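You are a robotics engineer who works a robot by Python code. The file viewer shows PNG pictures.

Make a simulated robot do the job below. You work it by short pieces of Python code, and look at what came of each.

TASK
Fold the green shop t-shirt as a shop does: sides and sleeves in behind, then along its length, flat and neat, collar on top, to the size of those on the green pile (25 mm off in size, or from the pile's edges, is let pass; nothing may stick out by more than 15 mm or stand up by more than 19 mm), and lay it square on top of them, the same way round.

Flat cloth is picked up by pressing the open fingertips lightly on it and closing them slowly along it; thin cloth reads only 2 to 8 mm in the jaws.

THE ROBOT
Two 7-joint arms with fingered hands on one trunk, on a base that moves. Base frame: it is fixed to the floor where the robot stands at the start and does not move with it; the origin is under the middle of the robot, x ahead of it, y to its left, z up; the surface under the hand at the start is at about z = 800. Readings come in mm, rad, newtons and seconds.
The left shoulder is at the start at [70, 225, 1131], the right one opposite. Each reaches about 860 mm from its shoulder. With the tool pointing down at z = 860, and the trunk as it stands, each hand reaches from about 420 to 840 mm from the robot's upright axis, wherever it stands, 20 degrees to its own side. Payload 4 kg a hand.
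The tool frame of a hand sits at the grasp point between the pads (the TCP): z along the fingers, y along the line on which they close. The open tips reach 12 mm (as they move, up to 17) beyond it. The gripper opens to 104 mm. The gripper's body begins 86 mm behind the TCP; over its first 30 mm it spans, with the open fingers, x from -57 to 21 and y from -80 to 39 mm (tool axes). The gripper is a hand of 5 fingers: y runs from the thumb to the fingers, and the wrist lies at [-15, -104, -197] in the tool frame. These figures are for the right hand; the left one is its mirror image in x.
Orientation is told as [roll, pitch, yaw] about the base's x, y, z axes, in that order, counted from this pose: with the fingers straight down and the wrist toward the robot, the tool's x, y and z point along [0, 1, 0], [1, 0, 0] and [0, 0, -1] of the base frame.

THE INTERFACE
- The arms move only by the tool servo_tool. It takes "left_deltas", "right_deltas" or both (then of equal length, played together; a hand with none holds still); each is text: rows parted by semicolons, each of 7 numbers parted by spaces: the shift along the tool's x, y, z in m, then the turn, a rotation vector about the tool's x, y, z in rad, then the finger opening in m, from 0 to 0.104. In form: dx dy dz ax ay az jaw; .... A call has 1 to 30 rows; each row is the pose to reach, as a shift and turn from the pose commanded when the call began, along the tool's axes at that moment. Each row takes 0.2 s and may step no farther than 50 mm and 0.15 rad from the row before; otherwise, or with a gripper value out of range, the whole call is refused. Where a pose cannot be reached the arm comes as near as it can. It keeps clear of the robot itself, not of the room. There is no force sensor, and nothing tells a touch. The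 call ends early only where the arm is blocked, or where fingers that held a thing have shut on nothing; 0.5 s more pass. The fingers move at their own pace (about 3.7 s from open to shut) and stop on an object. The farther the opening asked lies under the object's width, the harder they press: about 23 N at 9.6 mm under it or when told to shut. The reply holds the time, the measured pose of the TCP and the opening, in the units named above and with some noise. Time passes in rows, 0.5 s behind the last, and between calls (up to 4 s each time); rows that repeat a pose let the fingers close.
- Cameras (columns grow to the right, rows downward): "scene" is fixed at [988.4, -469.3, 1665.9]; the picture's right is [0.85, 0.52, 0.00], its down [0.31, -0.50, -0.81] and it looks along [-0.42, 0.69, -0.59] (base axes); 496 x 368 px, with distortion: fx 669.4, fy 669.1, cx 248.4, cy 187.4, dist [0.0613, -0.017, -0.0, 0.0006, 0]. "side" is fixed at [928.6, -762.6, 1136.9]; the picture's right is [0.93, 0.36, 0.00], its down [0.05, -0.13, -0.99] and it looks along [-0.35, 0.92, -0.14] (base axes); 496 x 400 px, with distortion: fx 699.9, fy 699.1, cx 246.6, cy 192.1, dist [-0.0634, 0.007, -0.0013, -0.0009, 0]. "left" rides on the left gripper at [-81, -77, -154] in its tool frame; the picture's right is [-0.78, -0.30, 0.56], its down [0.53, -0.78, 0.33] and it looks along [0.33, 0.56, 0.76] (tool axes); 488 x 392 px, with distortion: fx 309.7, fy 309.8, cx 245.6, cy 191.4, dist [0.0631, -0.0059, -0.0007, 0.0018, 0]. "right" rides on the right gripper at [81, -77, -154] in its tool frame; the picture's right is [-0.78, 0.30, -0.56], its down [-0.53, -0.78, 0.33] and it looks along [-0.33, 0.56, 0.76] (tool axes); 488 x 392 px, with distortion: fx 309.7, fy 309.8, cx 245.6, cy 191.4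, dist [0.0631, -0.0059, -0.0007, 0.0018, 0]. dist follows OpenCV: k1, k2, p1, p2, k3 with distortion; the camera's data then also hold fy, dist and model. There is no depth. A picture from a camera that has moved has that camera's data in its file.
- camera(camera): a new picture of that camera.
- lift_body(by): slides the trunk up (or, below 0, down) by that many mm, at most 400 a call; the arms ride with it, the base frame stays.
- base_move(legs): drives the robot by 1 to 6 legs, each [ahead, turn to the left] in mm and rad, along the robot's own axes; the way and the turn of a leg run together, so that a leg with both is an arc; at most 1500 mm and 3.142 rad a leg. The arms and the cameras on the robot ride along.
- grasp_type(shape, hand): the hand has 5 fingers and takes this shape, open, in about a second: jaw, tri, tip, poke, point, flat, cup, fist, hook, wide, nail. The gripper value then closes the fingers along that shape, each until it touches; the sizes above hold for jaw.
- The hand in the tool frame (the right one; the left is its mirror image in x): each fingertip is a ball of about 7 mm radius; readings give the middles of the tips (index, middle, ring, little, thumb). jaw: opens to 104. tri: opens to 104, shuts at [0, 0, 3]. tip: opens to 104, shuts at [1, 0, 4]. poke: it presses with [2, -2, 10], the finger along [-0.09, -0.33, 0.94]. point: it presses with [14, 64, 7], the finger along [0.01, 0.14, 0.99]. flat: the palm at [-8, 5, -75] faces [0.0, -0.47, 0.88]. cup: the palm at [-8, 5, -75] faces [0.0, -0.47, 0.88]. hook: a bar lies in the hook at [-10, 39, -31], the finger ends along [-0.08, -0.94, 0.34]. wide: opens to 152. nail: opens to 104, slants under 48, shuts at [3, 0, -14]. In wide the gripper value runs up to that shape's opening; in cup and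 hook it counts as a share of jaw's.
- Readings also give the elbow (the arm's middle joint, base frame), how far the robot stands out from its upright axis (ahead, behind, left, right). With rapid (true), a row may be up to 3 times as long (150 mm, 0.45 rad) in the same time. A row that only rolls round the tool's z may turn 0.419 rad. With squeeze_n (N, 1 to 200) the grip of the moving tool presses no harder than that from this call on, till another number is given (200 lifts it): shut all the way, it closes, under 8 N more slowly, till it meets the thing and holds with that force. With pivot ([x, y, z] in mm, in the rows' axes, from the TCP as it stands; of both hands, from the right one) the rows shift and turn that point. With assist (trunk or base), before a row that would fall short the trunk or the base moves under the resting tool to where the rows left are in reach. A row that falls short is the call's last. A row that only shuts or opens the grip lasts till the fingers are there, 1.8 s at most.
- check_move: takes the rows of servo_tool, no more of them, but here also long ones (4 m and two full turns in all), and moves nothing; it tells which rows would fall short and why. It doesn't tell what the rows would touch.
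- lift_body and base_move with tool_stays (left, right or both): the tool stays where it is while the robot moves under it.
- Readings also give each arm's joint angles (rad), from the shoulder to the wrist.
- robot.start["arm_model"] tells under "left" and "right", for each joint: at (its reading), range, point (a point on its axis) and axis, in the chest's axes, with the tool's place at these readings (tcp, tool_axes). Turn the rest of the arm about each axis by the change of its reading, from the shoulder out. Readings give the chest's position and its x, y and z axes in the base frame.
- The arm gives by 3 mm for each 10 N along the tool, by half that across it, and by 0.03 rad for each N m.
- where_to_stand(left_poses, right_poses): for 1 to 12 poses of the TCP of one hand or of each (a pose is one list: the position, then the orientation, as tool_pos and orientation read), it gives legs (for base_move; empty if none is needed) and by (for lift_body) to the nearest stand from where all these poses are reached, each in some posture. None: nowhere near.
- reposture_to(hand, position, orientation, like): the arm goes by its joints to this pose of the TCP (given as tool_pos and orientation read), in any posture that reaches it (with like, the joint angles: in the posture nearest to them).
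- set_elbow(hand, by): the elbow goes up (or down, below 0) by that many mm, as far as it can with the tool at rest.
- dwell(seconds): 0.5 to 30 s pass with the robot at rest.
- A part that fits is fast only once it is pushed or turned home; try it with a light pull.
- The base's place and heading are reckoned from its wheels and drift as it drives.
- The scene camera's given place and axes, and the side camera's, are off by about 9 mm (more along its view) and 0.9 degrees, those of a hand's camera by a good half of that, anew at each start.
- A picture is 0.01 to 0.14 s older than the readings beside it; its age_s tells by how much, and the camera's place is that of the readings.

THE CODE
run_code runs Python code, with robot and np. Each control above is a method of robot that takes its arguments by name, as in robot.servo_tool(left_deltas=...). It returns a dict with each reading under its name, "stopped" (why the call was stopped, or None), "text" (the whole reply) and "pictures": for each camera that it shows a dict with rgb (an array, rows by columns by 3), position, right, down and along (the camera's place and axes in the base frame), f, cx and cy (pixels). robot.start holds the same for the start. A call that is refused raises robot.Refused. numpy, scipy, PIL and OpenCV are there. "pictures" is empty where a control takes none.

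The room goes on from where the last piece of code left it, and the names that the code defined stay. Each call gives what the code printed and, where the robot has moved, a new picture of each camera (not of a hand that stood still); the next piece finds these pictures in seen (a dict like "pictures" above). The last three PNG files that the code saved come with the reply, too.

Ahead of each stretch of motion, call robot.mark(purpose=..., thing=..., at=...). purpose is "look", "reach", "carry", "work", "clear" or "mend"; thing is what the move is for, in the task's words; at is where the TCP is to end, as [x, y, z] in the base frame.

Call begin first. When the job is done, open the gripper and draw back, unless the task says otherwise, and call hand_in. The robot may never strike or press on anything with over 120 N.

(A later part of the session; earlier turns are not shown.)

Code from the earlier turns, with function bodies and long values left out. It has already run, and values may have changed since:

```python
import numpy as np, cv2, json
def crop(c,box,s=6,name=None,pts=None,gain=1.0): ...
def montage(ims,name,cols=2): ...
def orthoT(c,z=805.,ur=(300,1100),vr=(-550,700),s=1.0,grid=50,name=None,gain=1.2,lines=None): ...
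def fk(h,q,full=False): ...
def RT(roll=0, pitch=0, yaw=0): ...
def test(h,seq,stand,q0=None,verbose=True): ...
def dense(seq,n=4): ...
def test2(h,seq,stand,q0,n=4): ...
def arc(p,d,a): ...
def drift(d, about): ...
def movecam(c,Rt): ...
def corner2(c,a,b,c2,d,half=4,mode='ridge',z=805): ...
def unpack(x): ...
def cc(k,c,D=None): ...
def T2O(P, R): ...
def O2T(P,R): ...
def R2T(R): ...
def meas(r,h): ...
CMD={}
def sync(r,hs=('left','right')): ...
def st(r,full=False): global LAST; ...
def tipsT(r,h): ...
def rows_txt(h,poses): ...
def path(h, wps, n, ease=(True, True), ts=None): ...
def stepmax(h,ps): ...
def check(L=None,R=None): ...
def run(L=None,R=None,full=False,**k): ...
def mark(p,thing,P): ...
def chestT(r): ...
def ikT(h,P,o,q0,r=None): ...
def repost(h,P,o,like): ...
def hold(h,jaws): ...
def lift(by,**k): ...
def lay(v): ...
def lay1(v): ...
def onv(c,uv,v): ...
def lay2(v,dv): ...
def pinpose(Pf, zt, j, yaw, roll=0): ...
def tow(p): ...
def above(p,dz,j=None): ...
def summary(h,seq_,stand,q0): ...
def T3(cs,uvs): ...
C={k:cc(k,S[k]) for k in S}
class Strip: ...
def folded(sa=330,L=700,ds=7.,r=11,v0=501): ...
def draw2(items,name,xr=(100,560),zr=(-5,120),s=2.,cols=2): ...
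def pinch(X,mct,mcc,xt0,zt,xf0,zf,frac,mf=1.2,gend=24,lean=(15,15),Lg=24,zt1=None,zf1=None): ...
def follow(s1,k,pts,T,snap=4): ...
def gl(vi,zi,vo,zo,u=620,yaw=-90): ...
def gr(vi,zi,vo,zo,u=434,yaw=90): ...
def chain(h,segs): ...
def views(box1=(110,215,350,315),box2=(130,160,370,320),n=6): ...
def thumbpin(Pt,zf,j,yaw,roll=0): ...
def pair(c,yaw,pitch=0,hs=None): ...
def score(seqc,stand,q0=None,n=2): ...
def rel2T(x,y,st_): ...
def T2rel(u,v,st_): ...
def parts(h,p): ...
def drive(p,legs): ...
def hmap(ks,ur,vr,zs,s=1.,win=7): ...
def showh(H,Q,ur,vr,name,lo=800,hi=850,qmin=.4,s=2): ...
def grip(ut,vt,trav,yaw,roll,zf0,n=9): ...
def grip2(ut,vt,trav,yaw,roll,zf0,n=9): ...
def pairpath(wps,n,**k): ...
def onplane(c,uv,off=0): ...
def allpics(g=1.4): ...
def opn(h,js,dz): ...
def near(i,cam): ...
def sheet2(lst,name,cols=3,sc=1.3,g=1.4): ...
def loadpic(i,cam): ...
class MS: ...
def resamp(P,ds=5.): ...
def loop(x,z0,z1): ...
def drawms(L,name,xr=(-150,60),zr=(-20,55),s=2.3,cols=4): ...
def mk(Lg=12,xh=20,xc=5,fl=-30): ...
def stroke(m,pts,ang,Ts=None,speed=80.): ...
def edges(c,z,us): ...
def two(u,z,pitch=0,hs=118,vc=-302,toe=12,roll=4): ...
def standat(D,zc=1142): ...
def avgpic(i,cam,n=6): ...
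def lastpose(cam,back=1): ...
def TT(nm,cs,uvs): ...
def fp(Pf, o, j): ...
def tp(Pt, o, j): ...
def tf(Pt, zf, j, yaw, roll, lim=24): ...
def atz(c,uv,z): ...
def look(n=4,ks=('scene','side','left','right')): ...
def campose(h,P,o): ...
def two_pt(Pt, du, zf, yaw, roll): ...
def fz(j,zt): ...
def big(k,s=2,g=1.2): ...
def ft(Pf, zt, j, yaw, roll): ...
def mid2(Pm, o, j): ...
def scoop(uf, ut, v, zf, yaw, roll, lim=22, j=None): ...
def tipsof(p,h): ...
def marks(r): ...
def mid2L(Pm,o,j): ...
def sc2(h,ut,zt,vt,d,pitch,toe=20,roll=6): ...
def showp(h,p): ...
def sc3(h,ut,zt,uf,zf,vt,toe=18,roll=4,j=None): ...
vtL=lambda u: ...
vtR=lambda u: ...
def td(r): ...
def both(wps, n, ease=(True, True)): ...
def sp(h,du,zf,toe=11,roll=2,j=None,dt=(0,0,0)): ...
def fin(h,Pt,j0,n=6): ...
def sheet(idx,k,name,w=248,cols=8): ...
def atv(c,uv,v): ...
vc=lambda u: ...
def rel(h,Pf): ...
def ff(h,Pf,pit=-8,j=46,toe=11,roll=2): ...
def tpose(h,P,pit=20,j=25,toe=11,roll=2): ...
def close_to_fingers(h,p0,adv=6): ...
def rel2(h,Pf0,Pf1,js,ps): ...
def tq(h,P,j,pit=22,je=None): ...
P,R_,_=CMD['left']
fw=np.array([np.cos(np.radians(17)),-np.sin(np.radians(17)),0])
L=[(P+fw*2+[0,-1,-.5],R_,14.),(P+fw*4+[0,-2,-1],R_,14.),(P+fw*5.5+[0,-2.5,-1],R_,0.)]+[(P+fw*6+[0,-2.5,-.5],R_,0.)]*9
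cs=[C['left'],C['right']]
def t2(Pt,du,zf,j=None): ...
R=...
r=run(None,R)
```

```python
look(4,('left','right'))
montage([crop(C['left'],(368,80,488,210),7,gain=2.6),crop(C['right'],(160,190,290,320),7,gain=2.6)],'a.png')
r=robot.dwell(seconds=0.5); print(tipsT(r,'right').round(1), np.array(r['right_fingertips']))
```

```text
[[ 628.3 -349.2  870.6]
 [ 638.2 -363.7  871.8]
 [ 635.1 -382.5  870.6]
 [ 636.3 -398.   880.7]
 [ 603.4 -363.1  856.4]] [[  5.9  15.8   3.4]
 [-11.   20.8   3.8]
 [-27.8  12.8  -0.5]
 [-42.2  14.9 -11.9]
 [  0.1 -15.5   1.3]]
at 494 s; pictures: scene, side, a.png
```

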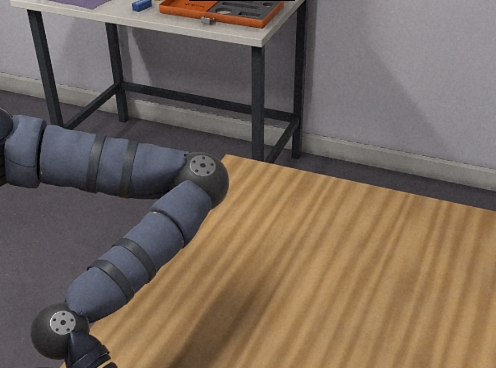

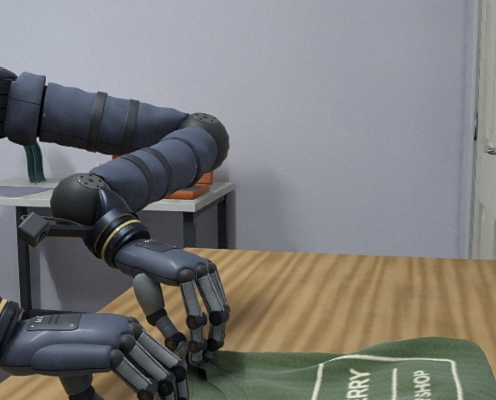

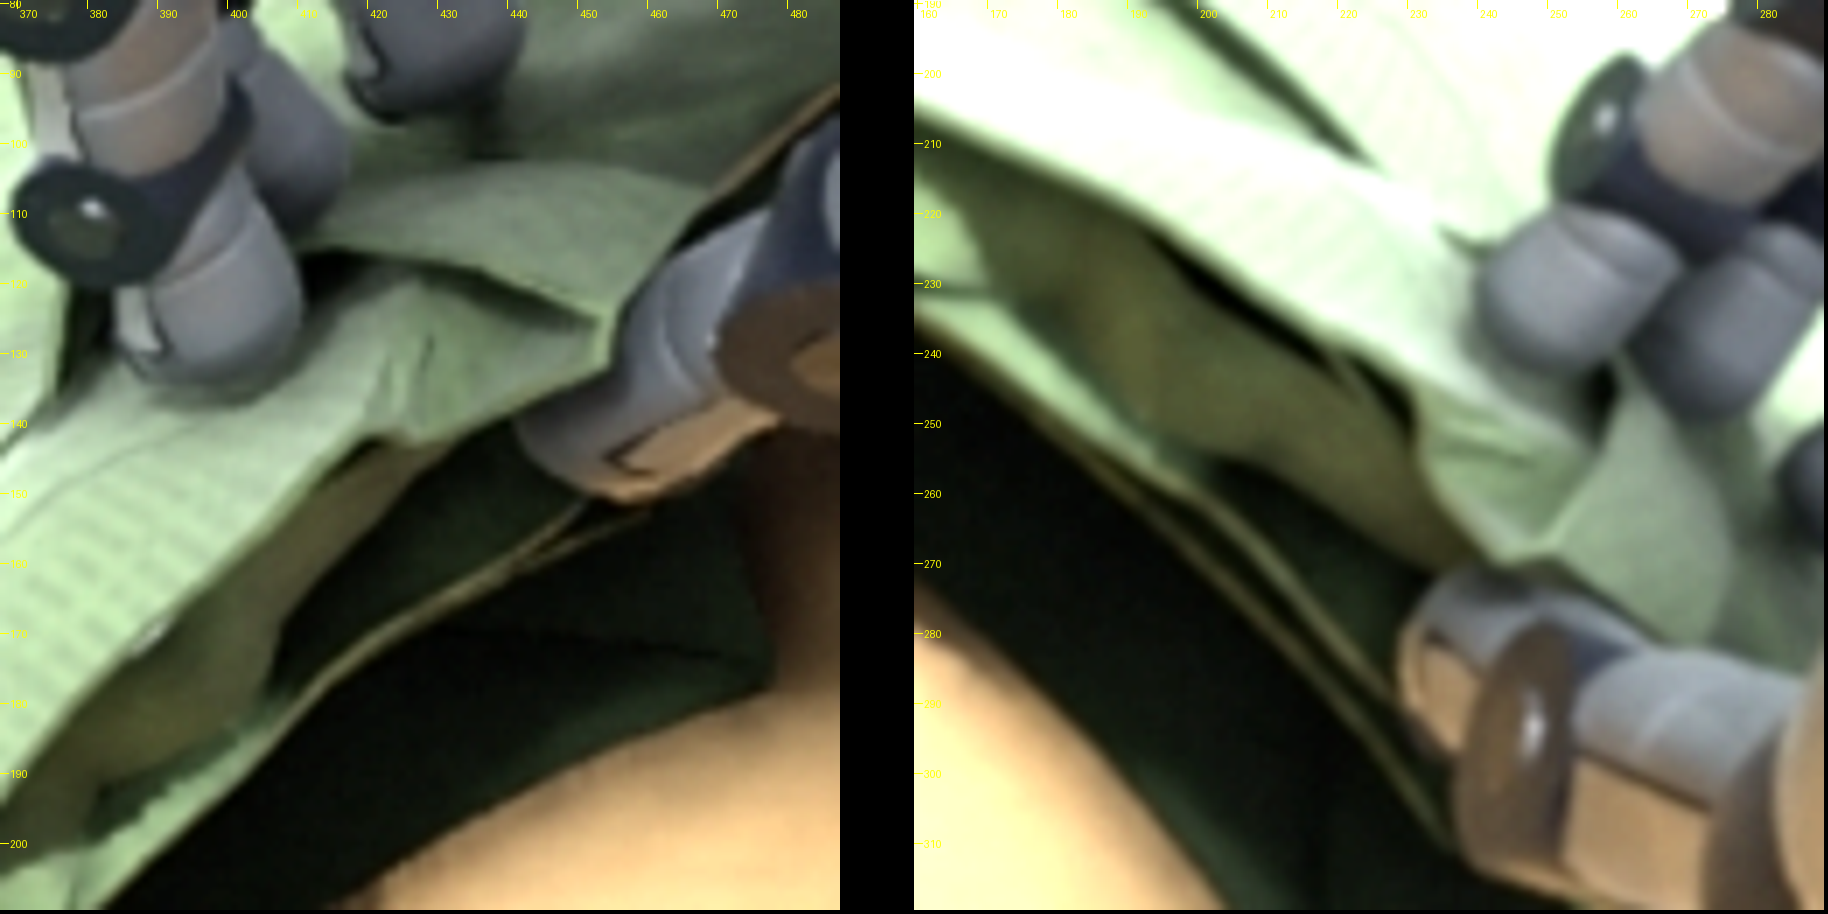

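```python
j0=CMD['right'][2]
R=[tq('right',(603,-363.3,860),j0,29,16),tq('right',(602.5,-363.5,864),j0,27,16),tq('right',(602,-363.6,867.5),20,25,12),tq('right',(602,-363.6,869.5),0,23,7),tq('right',(602,-363.6,870.5),0,22,2),tq('right',(602,-363.6,871),0,22,0)]
R+=[R[-1]]*3
for p in R[:6]: print(p[0].round(1),p[2])
r=run(None,R)
for h in('left','right'): print(h,tipsT(r,h).round(1))
print(td(r))
look(4,('left','right'))
montage([crop(C['left'],(368,60,488,190),7,gain=2.2),crop(C['right'],(160,190,290,320),7,gain=2.2)],'a.png')
```

```text
[ 614.7 -359.9  870. ] 28.176961449365564
[ 614.6 -360.   873.5] 28.176961449365564
[ 612.6 -360.6  875.7] 20.0
[ 610.7 -361.1  876.4] 0.0
[ 608.6 -361.8  876.3] 0.0
[ 607.7 -362.1  876.4] 0.0
t 496.2 stopped None chest [ 122.3 -190.8 1138.2] hd -6.3
  left [ 614.5 -226.8  875. ] [ -3.8  21.9 -17. ] gap 3.0 meas-cmd [-0.1  0.2 -0. ] q [ 1.35  0.56 -1.78  2.21  0.17 -1.4   1.71]
  right [ 608.2 -362.3  876.1] [ 3.8 22.2 17.1] gap 0.0 meas-cmd [ 0.5 -0.2 -0.3] q [ 0.83  0.98 -1.18  2.25  0.32 -0.9   1.05]
left [[ 620.6 -236.4  874.5]
 [ 626.8 -219.1  873.8]
 [ 626.8 -201.6  872.9]
 [ 629.  -185.4  885.7]
 [ 609.8 -226.7  871. ]]
right [[ 614.1 -353.5  874.3]
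 [ 617.6 -370.4  874.6]
 [ 616.9 -389.1  873. ]
 [ 619.5 -404.1  885.1]
 [ 606.2 -362.5  871.2]]
[14.9, 12.4]
at 498 s; pictures: scene, right, side, a.png
```

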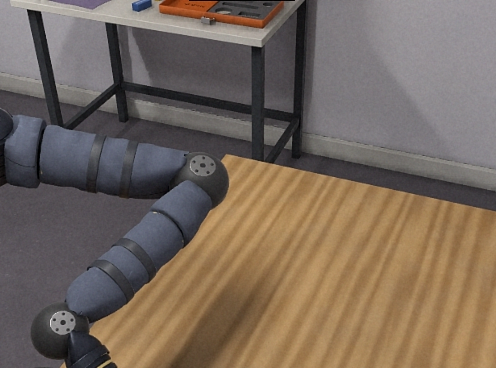

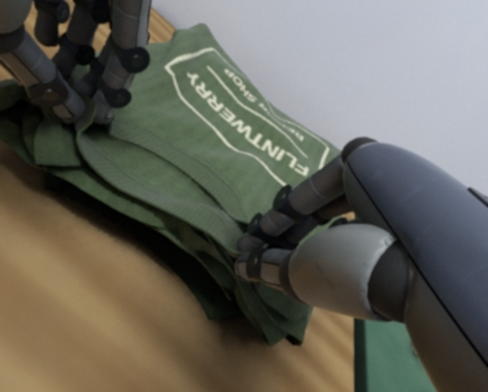

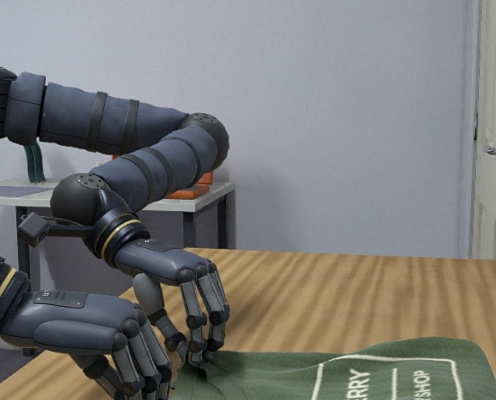

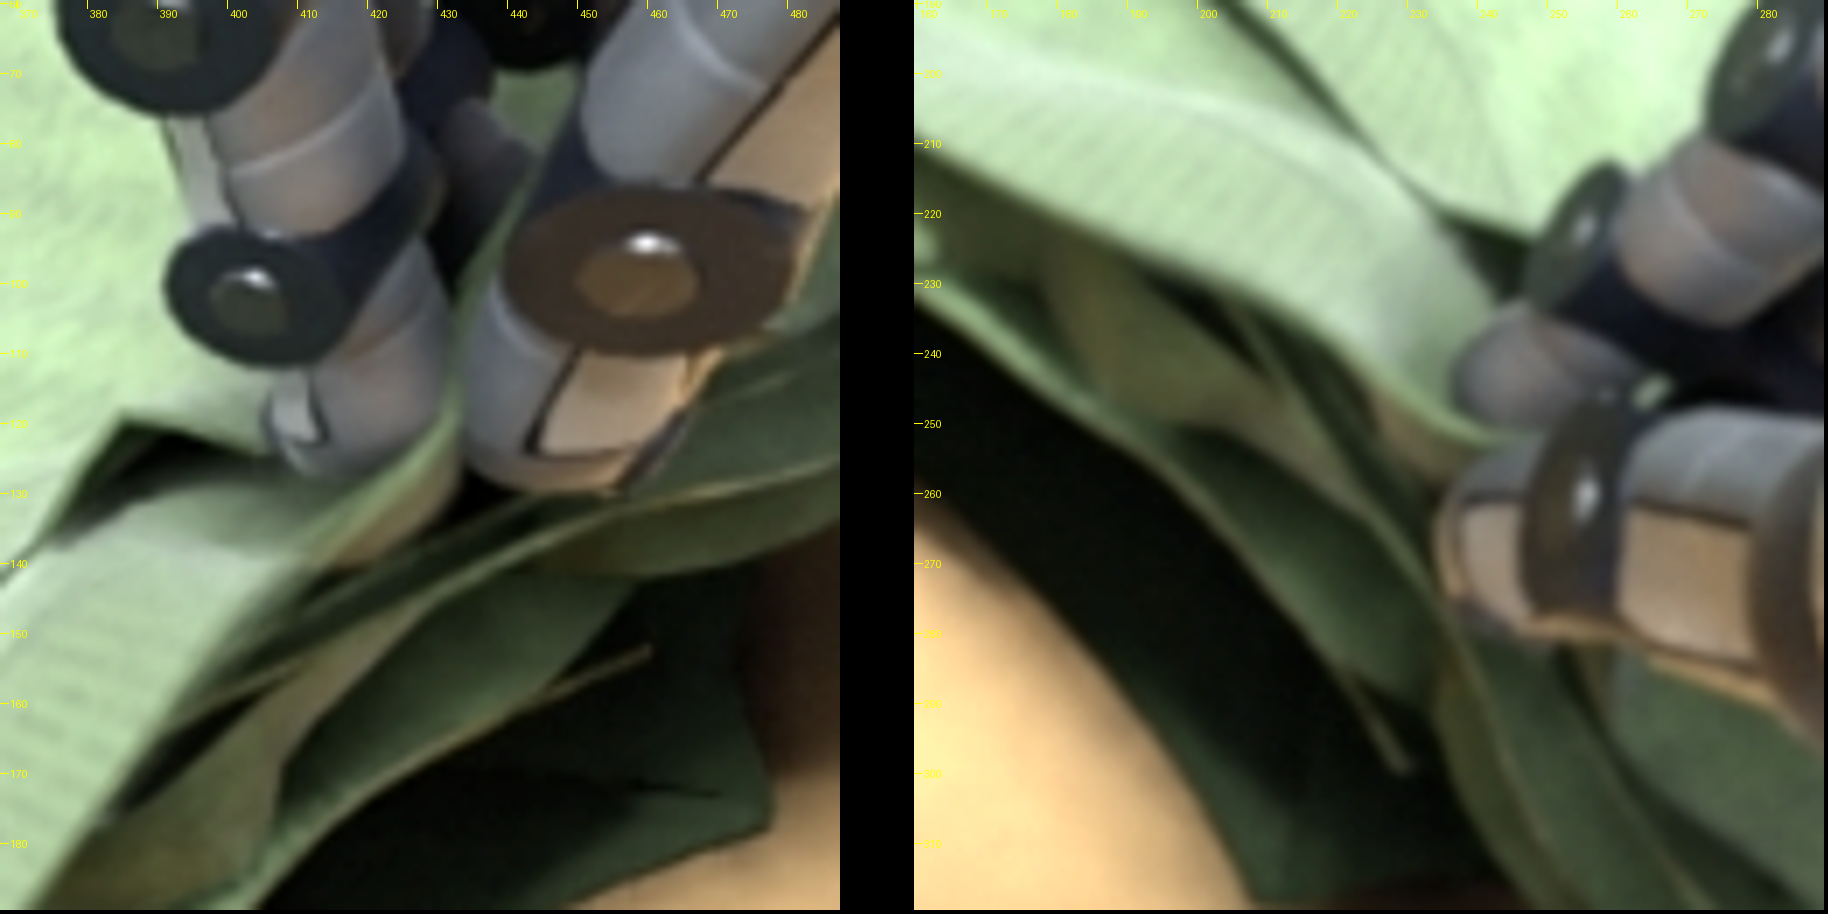

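```python
L=path('left',[((607,-225,890),(-4,18,-17),0),((583,-223,897),(-4,11,-17),0)],10)
R=path('right',[((604,-365,890),(4,18,17),0),((585,-369,897),(4,11,17),0)],10)
check(L,R)
mark('work','green t-shirt, draw the collar half over the hem',(584,-296,897))
r=run(L,R); print(td(r))
look(6)
big('left',2,1.6).save('a.png'); big('right',2,1.6).save('b.png'); crop(C['side'],(130,300,496,400),5,'c.png',gain=1.6)
```

```text
left 10 rows, max step 6.0 mm 0.028 rad
right 10 rows, max step 5.1 mm 0.029 rad
every row is in reach
left fingertips at the last pose, as now bent (base frame): [[624.0, -129.0, 895.0], [627.0, -111.0, 894.0], [623.0, -94.0, 895.0], [625.0, -78.0, 907.0], [611.0, -121.0, 894.0]]
right fingertips at the last pose, as now bent (base frame): [[648.0, -255.0, 894.0], [652.0, -271.0, 894.0], [655.0, -289.0, 894.0], [662.0, -303.0, 906.0], [640.0, -265.0, 893.0]]
t 501.8 stopped None chest [ 122.3 -190.7 1138.4] hd -6.3
  left [ 583.4 -223.   896.9] [ -4.   11.  -16.9] gap 3.0 meas-cmd [ 0.4 -0.  -0.1] q [ 1.44  0.56 -1.7   2.26  0.51 -1.45  1.65]
  right [ 585.  -369.   897.1] [ 4.1 11.1 17. ] gap 0.0 meas-cmd [ 0.  -0.   0.1] q [ 1.01  0.99 -1.2   2.29  0.67 -1.08  0.96]
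[14.9, 13.0]
at 502 s; pictures: scene, right, left, side, a.png, b.png, c.png
```

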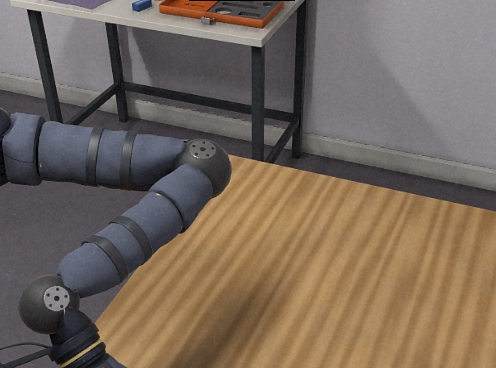

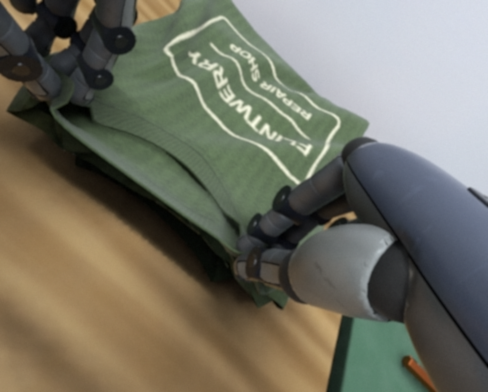

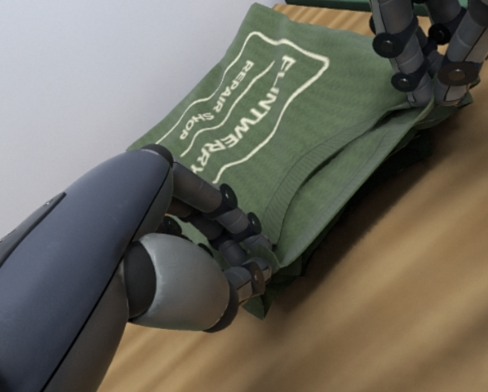

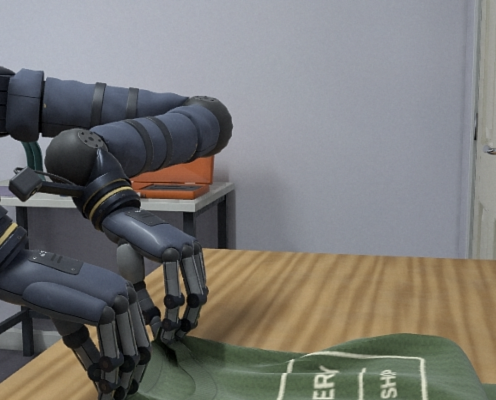

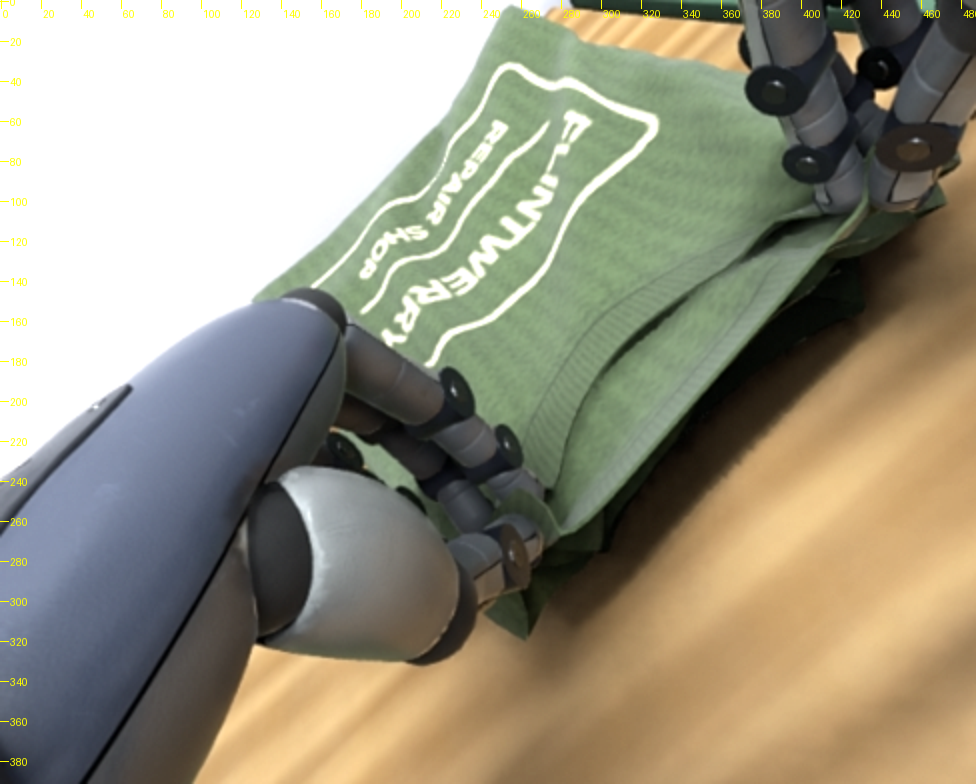

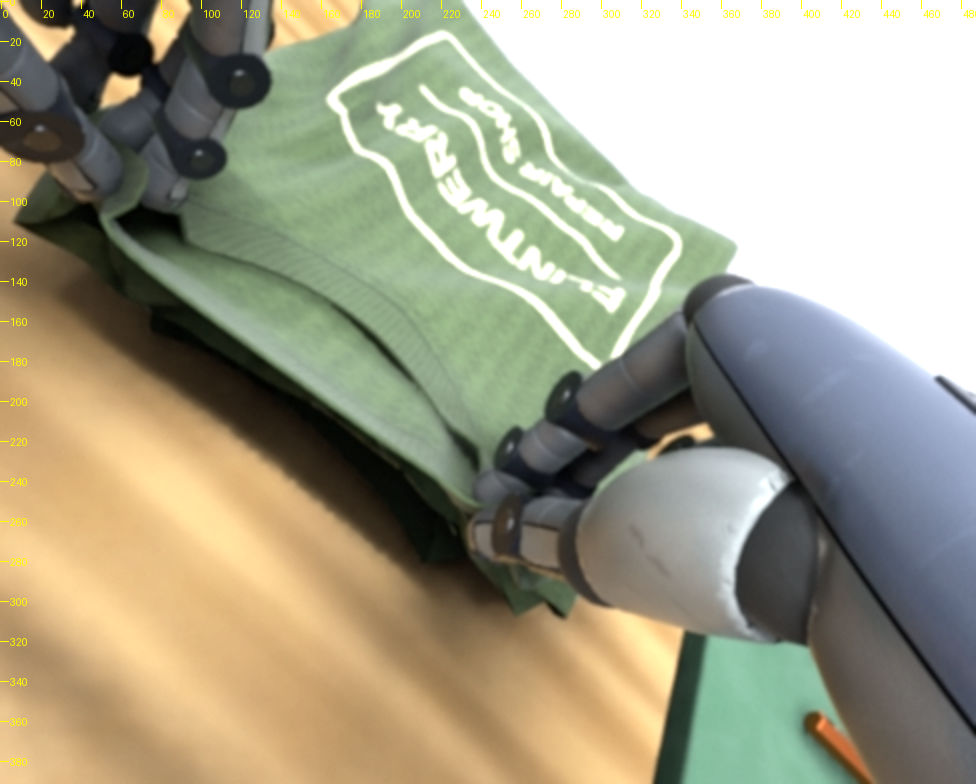

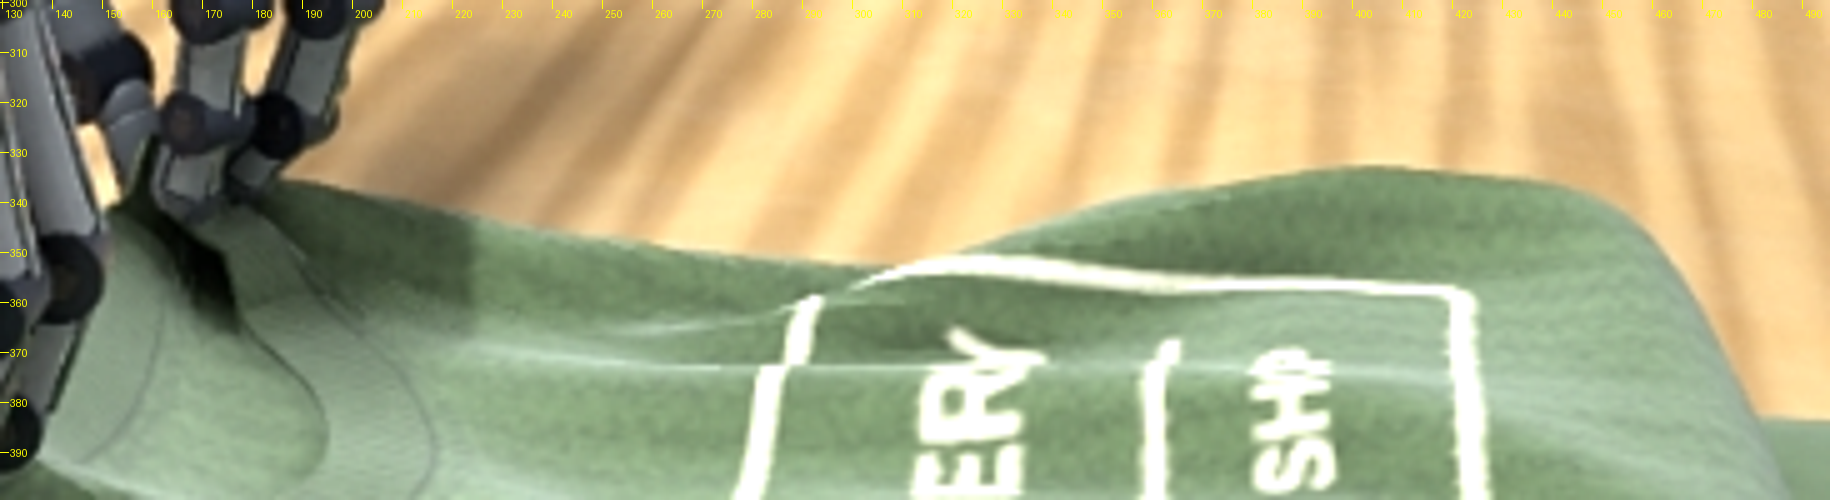

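```python
cs=[C['left'],C['right']]
TT('line L',cs,[(182,155),(210,44)])
TT('line R',cs,[(273,62),(309,139)])
TT('far R',cs,[(254,33),(339,121)])
TT('near R',cs,[(328,62),(303,184)])
TT('hem L tip',cs,[(263,319),(8,110)])
TT('hem R tip',cs,[(472,102),(258,306)])
TT('fold corner R',cs,[(256,3),(368,123)])
ur=(540,960); vr=(-470,-120)
H,Q=hmap(('left','right'),ur,vr,np.arange(836,910,1.5),win=6)
showh(H,Q,ur,vr,'b.png',lo=840,hi=900,qmin=.45,s=3)
o1=orthoT(C['left'],z=870,ur=ur,vr=vr,s=2.6,grid=20,gain=1.4);o2=orthoT(C['right'],z=870,ur=ur,vr=vr,s=2.6,grid=20,gain=1.4)
montage([o1,o2],'a.png')
```

```text
line L [ 783.7 -213.3  871.1] [[0.1, 0.1], [0.1, -0.1]]
line R [ 800.2 -361.7  865.2] [[-0.2, -0.3], [-0.3, 0.2]]
far R [ 850.8 -375.6  884. ] [[-0.3, -0.5], [-0.4, 0.3]]
near R [ 721.7 -382.1  866.6] [[-0.4, -0.7], [-0.6, 0.5]]
hem L tip [ 588.1 -189.6  833.6] [[-0.7, -1.0], [-1.2, 0.7]]
hem R tip [ 611.8 -413.5  825.6] [[-1.1, -1.0], [-0.9, 1.0]]
fold corner R [ 881.6 -406.3  896. ] [[-0.3, -0.5], [-0.4, 0.3]]
at 502 s; pictures: b.png, a.png
```

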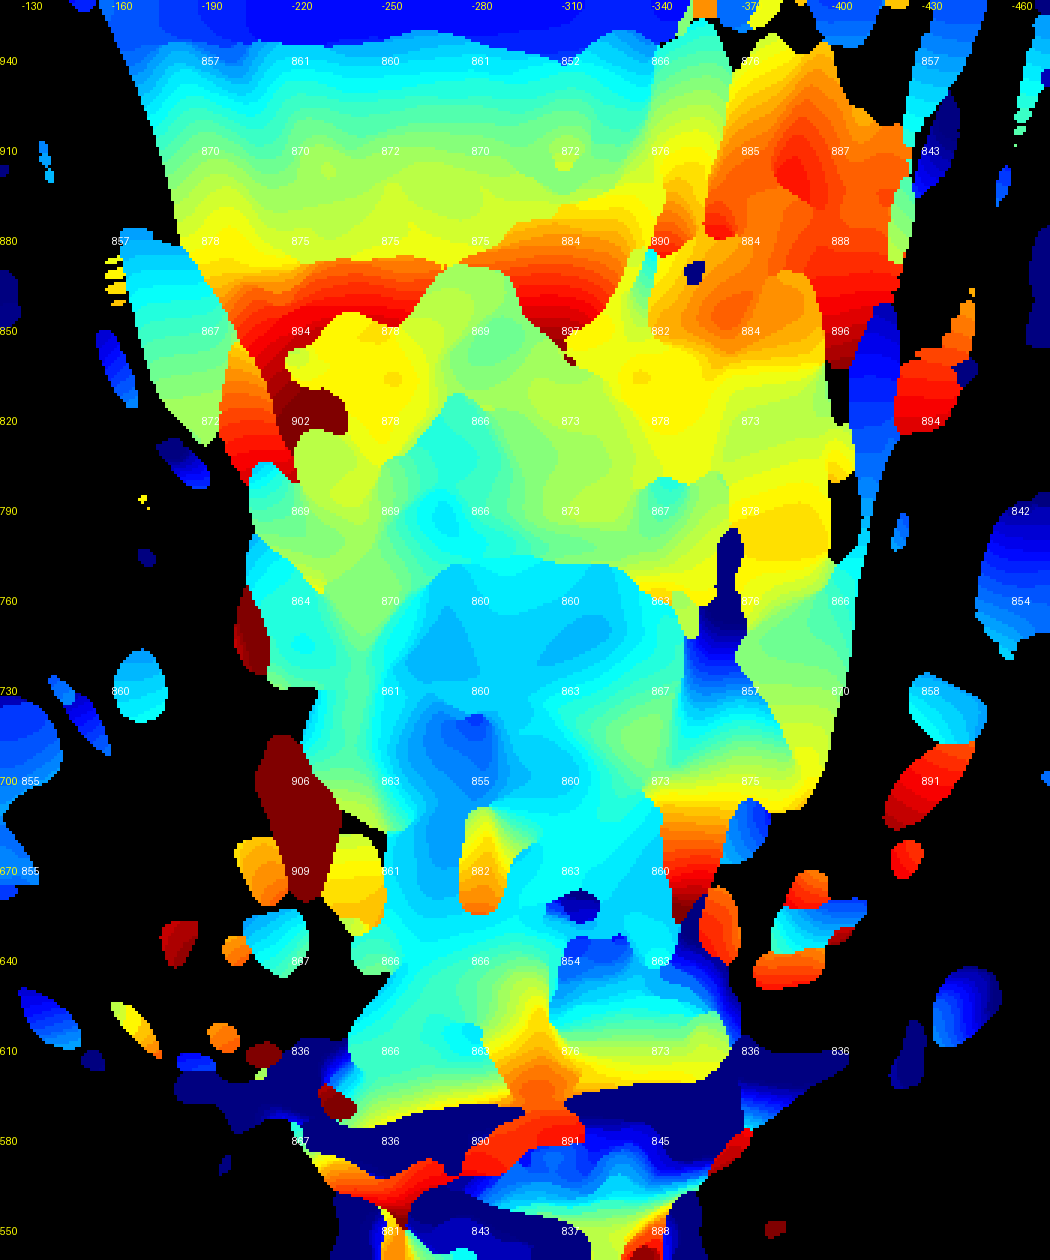

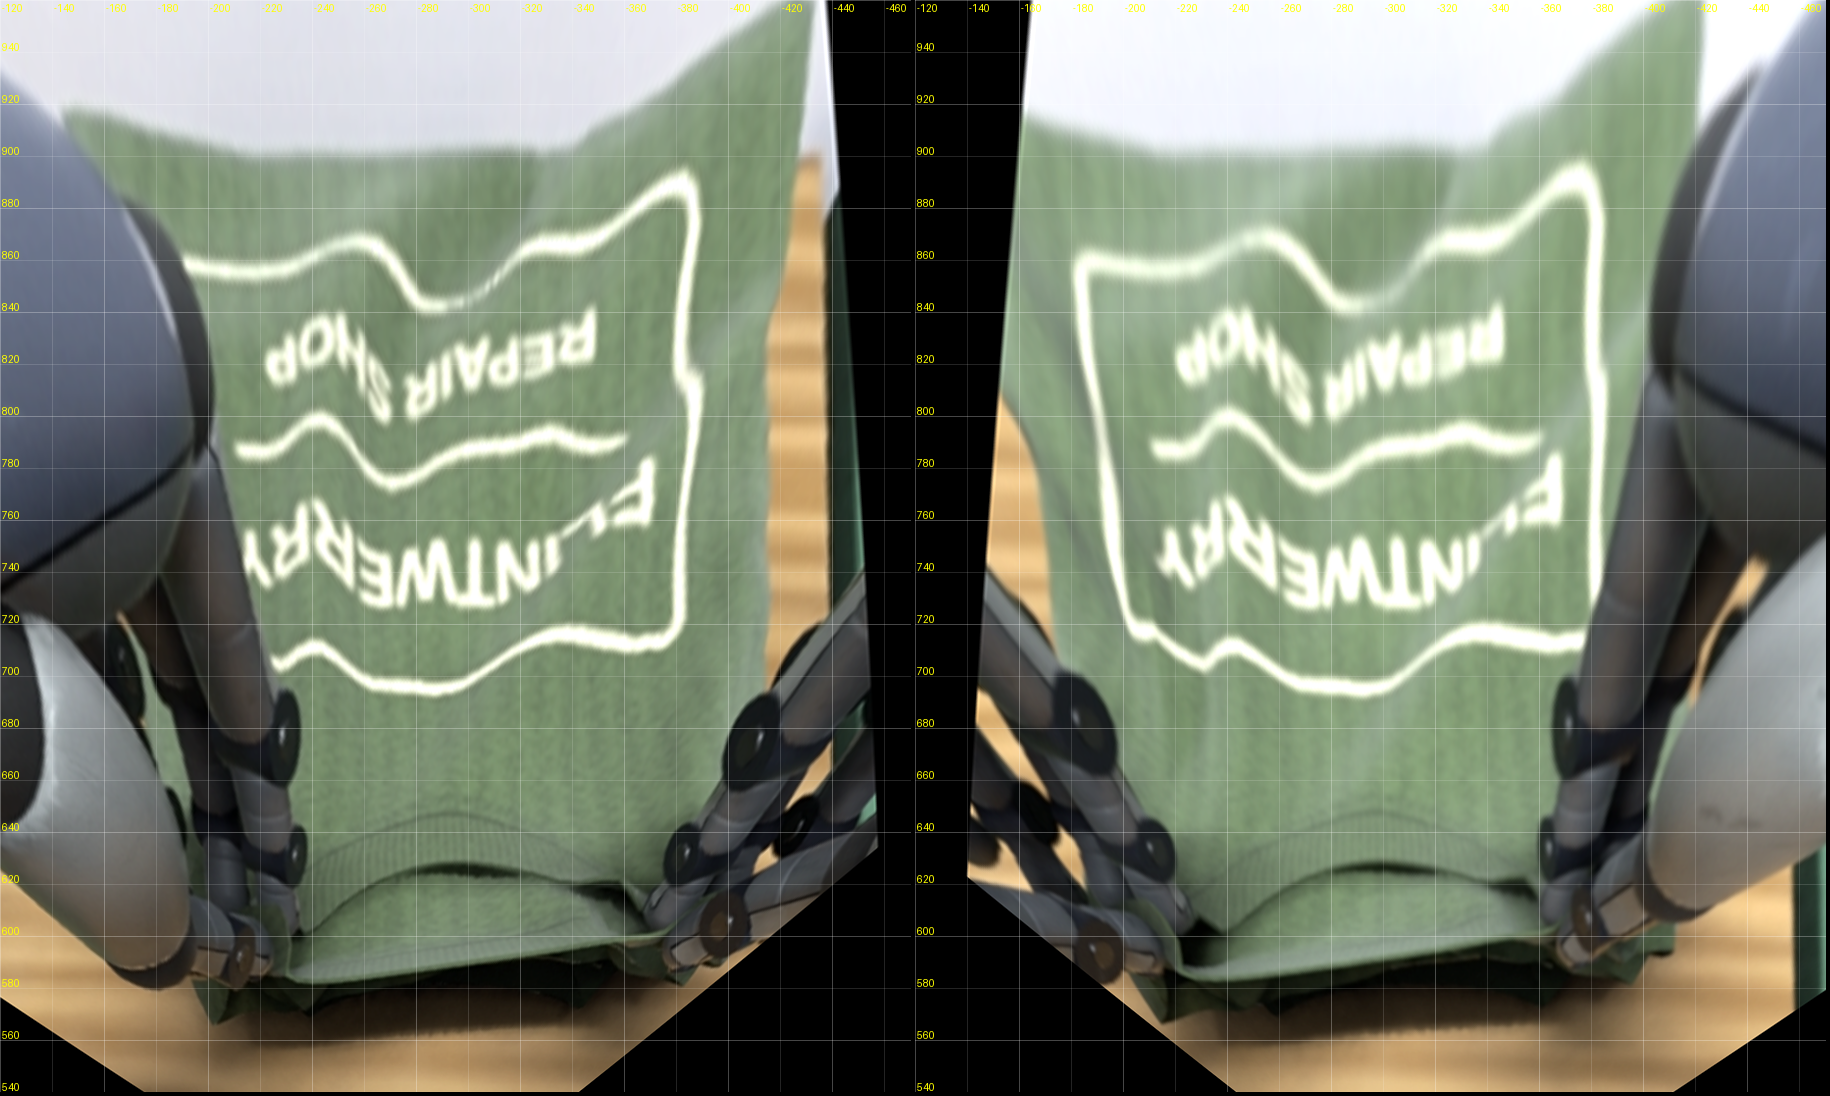

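```python
look(4)
montage([big('scene',2),big('side',2)],'a.png',2)
montage([big('left',2),big('right',2)],'b.png',2)
montage([orthoT(C[k],858,(520,1020),(-500,-100),1.6) for k in('left','right','scene')],'c.png',3)
```

```text
at 502 s; pictures: a.png, b.png, c.png
```

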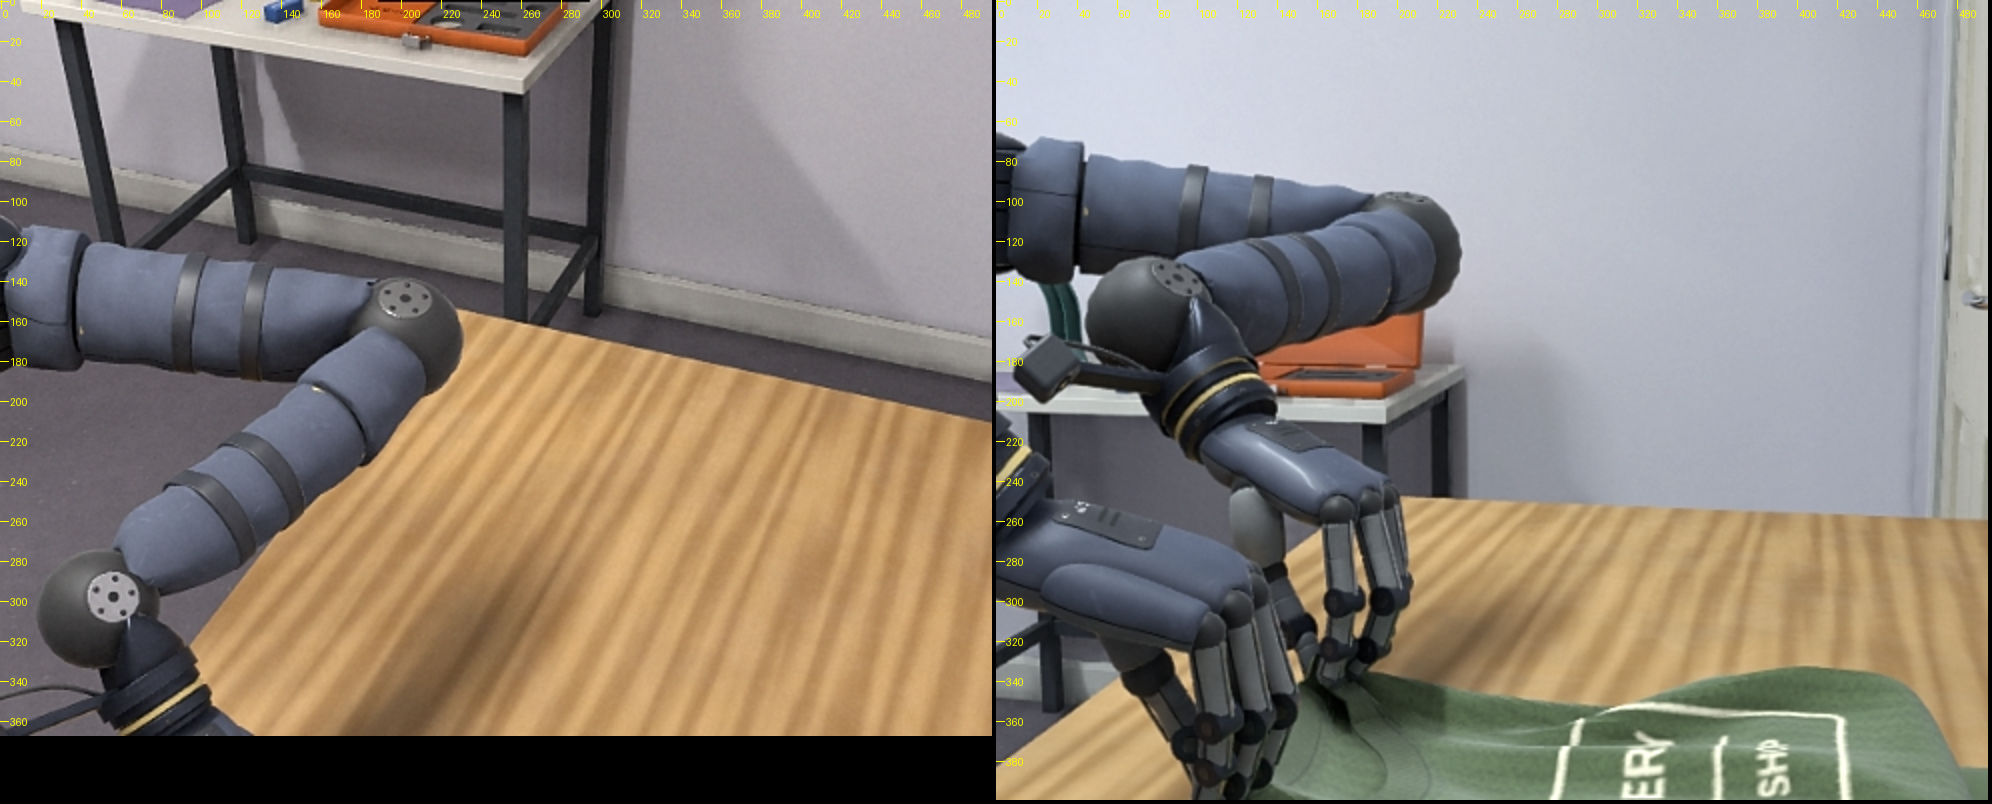

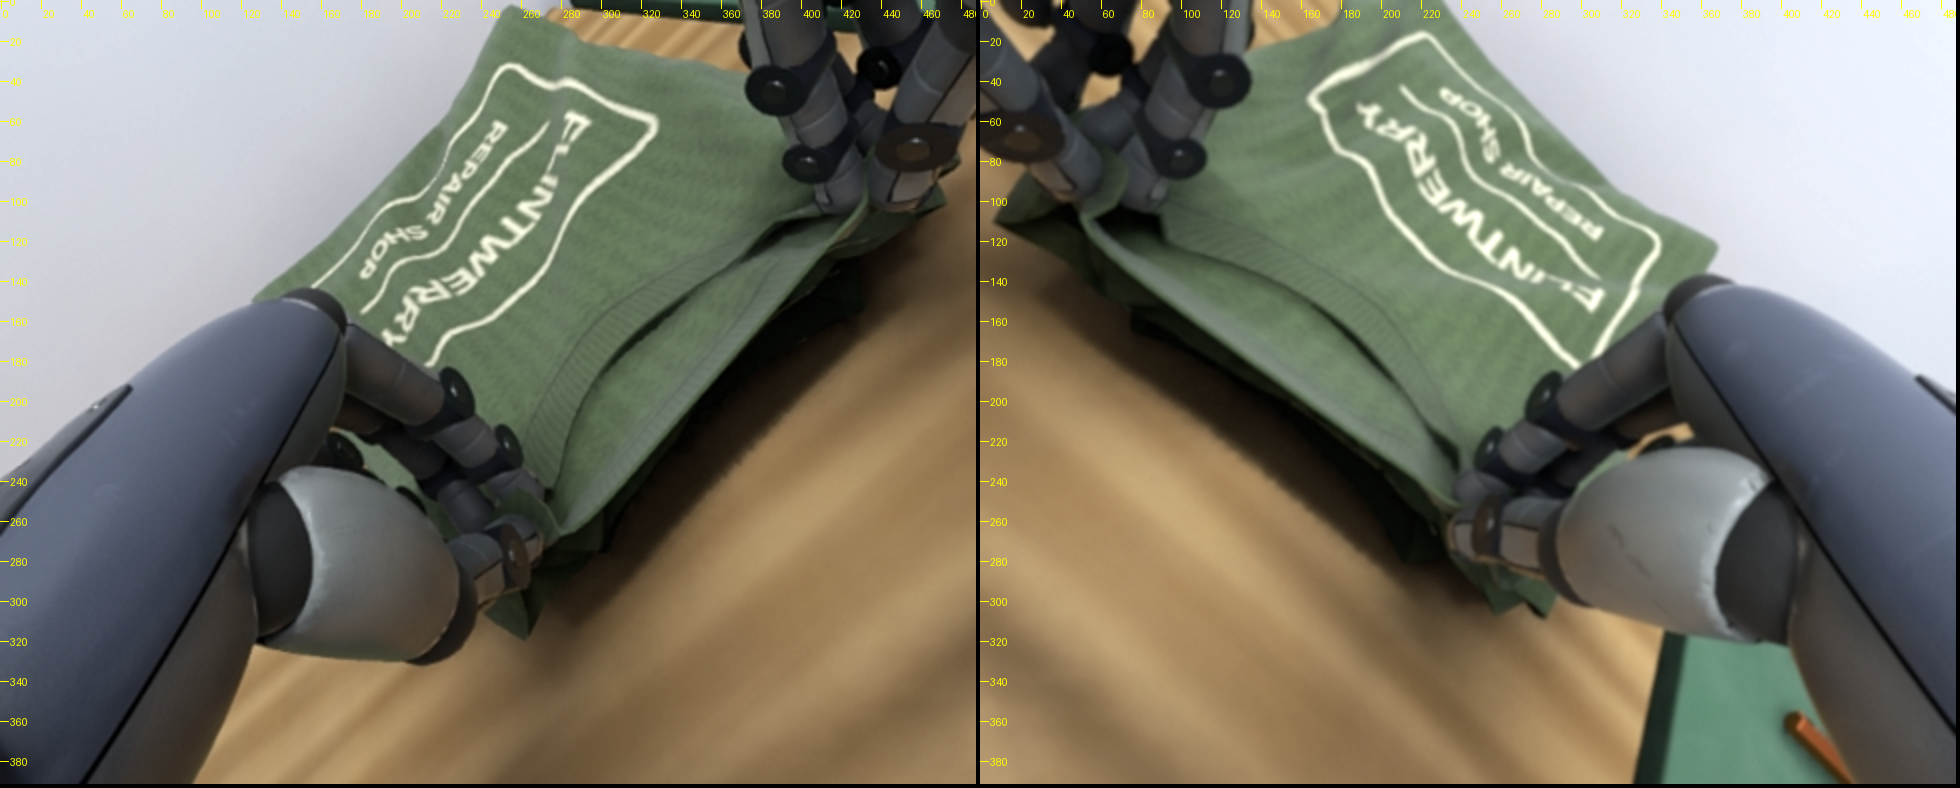

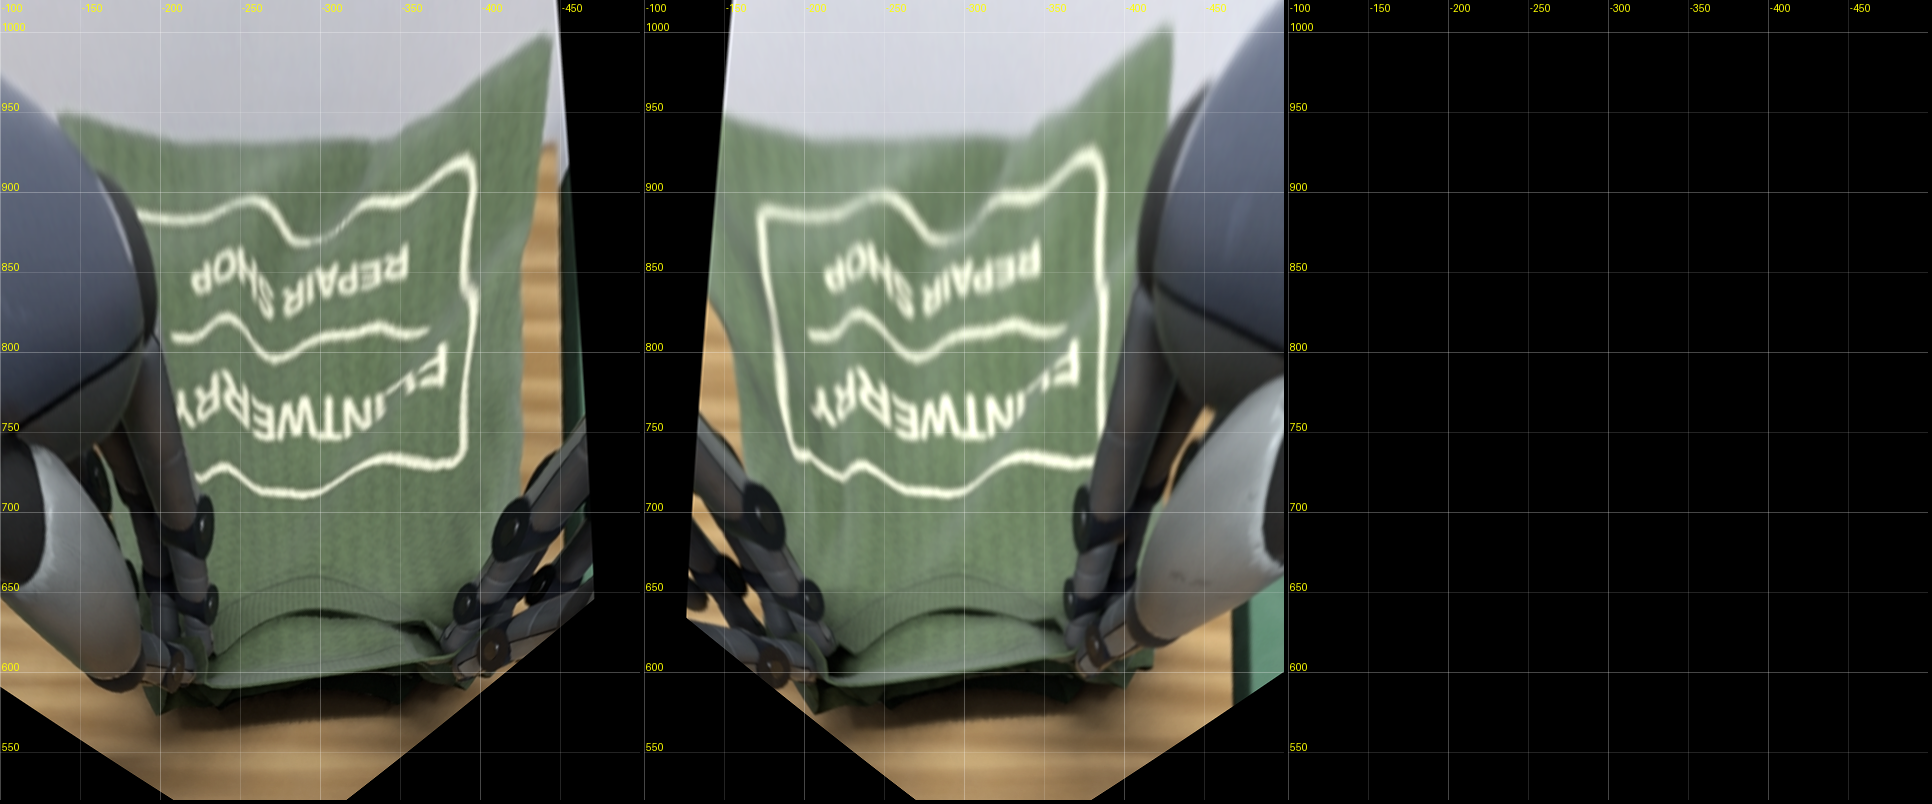

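```python
def relp(h,Pf0,Pf1,js,ps,zs):
    s=1 if h=='right' else -1; out=[]
    for (j,p,dz) in zip(js,ps,zs):
        R_=RT(s*4,p,s*17); je=max(j,3)
        out.append((np.array(Pf1)+[0,0,dz]-R_@[-2.5*s,je/2+7.5,4.0],R_,float(j)))
    return out
rows={}
for h,P1 in(('left',(578,-227,872)),('right',(577,-373,870))):
    s=1 if h=='right' else -1
    A=path(h,[(P1,(4*s,8,17*s),0)],4)
    R_=RT(4*s,8,17*s); Pf=np.array(P1)+R_@[-2.5*s,9,4.0]
    B=relp(h,Pf,Pf,[6,12,18,24,30,36,42,48],[6,3,0,-3,-6,-8,-10,-10],[0,0,1,3,7,14,26,42])
    rows[h]=A+B
    for p in (A[-1],B[3],B[-1]): showp(h,p)
check(rows['left'],rows['right'])
```

```text
left [ 578. -227.  872.] 0.0 idx [ 583.7 -235.3  869.7] mid [ 588.8 -219.1  868.5] th [ 571.2 -225.1  868.2]
left [ 568.7 -224.1  877.3] 24.0 idx [ 585.3 -235.8  872.9] mid [ 590.2 -219.5  871.7] th [ 549.8 -218.6  875.5]
left [ 558.1 -220.9  920.7] 48.0 idx [ 585.4 -235.8  911.9] mid [ 590.1 -219.5  910.7] th [ 527.9 -211.9  923.4]
right [ 577. -373.  870.] 0.0 idx [ 582.7 -364.7  867.7] mid [ 587.8 -380.9  866.5] th [ 570.2 -374.9  866.2]
right [ 567.7 -375.9  875.3] 24.0 idx [ 584.3 -364.2  870.9] mid [ 589.2 -380.5  869.7] th [ 548.8 -381.4  873.5]
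right [ 557.1 -379.1  918.7] 48.0 idx [ 584.4 -364.2  909.9] mid [ 589.1 -380.5  908.7] th [ 526.9 -388.1  921.4]
left 12 rows, max step 16.8 mm 0.052 rad
right 12 rows, max step 16.8 mm 0.052 rad
every row is in reach
left fingertips at the last pose, as now bent (base frame): [[598.0, -131.0, 916.0], [601.0, -113.0, 915.0], [597.0, -96.0, 918.0], [603.0, -80.0, 929.0], [585.0, -123.0, 920.0]]
right fingertips at the last pose, as now bent (base frame): [[621.0, -271.0, 913.0], [625.0, -286.0, 913.0], [629.0, -304.0, 916.0], [639.0, -316.0, 927.0], [612.0, -280.0, 916.0]]
at 502 s; pictures: scene, side
```

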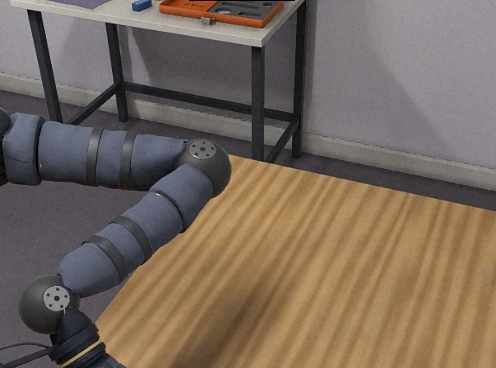

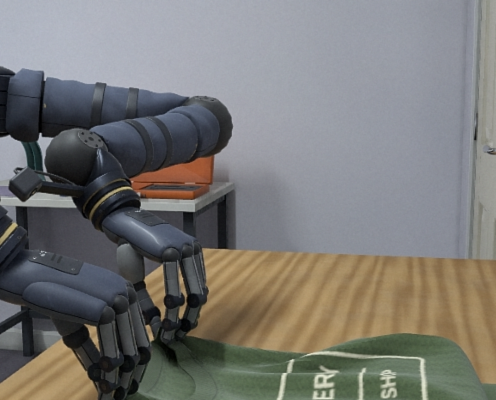

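```python
mark('clear','green t-shirt',rows['right'][-1][0])
r=run(rows['left'],rows['right']); print(td(r))
look(4)
montage([big('left',2),big('right',2)],'b.png',2)
montage([orthoT(C[k],858,(500,1020),(-500,-100),1.6) for k in('left','right')]+[crop(C['side'],(60,260,496,400),2,gain=1.3)],'c.png',2)
```

```text
t 504.7 stopped None chest [ 121.9 -190.6 1137.5] hd -6.3
  left [ 558.  -220.2  921.1] [ -4.1  -9.9 -17. ] gap 47.0 meas-cmd [-0.1  0.7  0.4] q [ 1.53  0.52 -1.55  2.13  1.08 -1.47  1.48]
  right [ 556.7 -379.2  919.2] [ 4.  -9.9 17. ] gap 46.2 meas-cmd [-0.4 -0.2  0.5] q [ 1.2   0.89 -1.17  2.17  1.14 -1.42  0.83]
[62.2, 61.9]
at 505 s; pictures: scene, right, left, side, b.png, c.png
```

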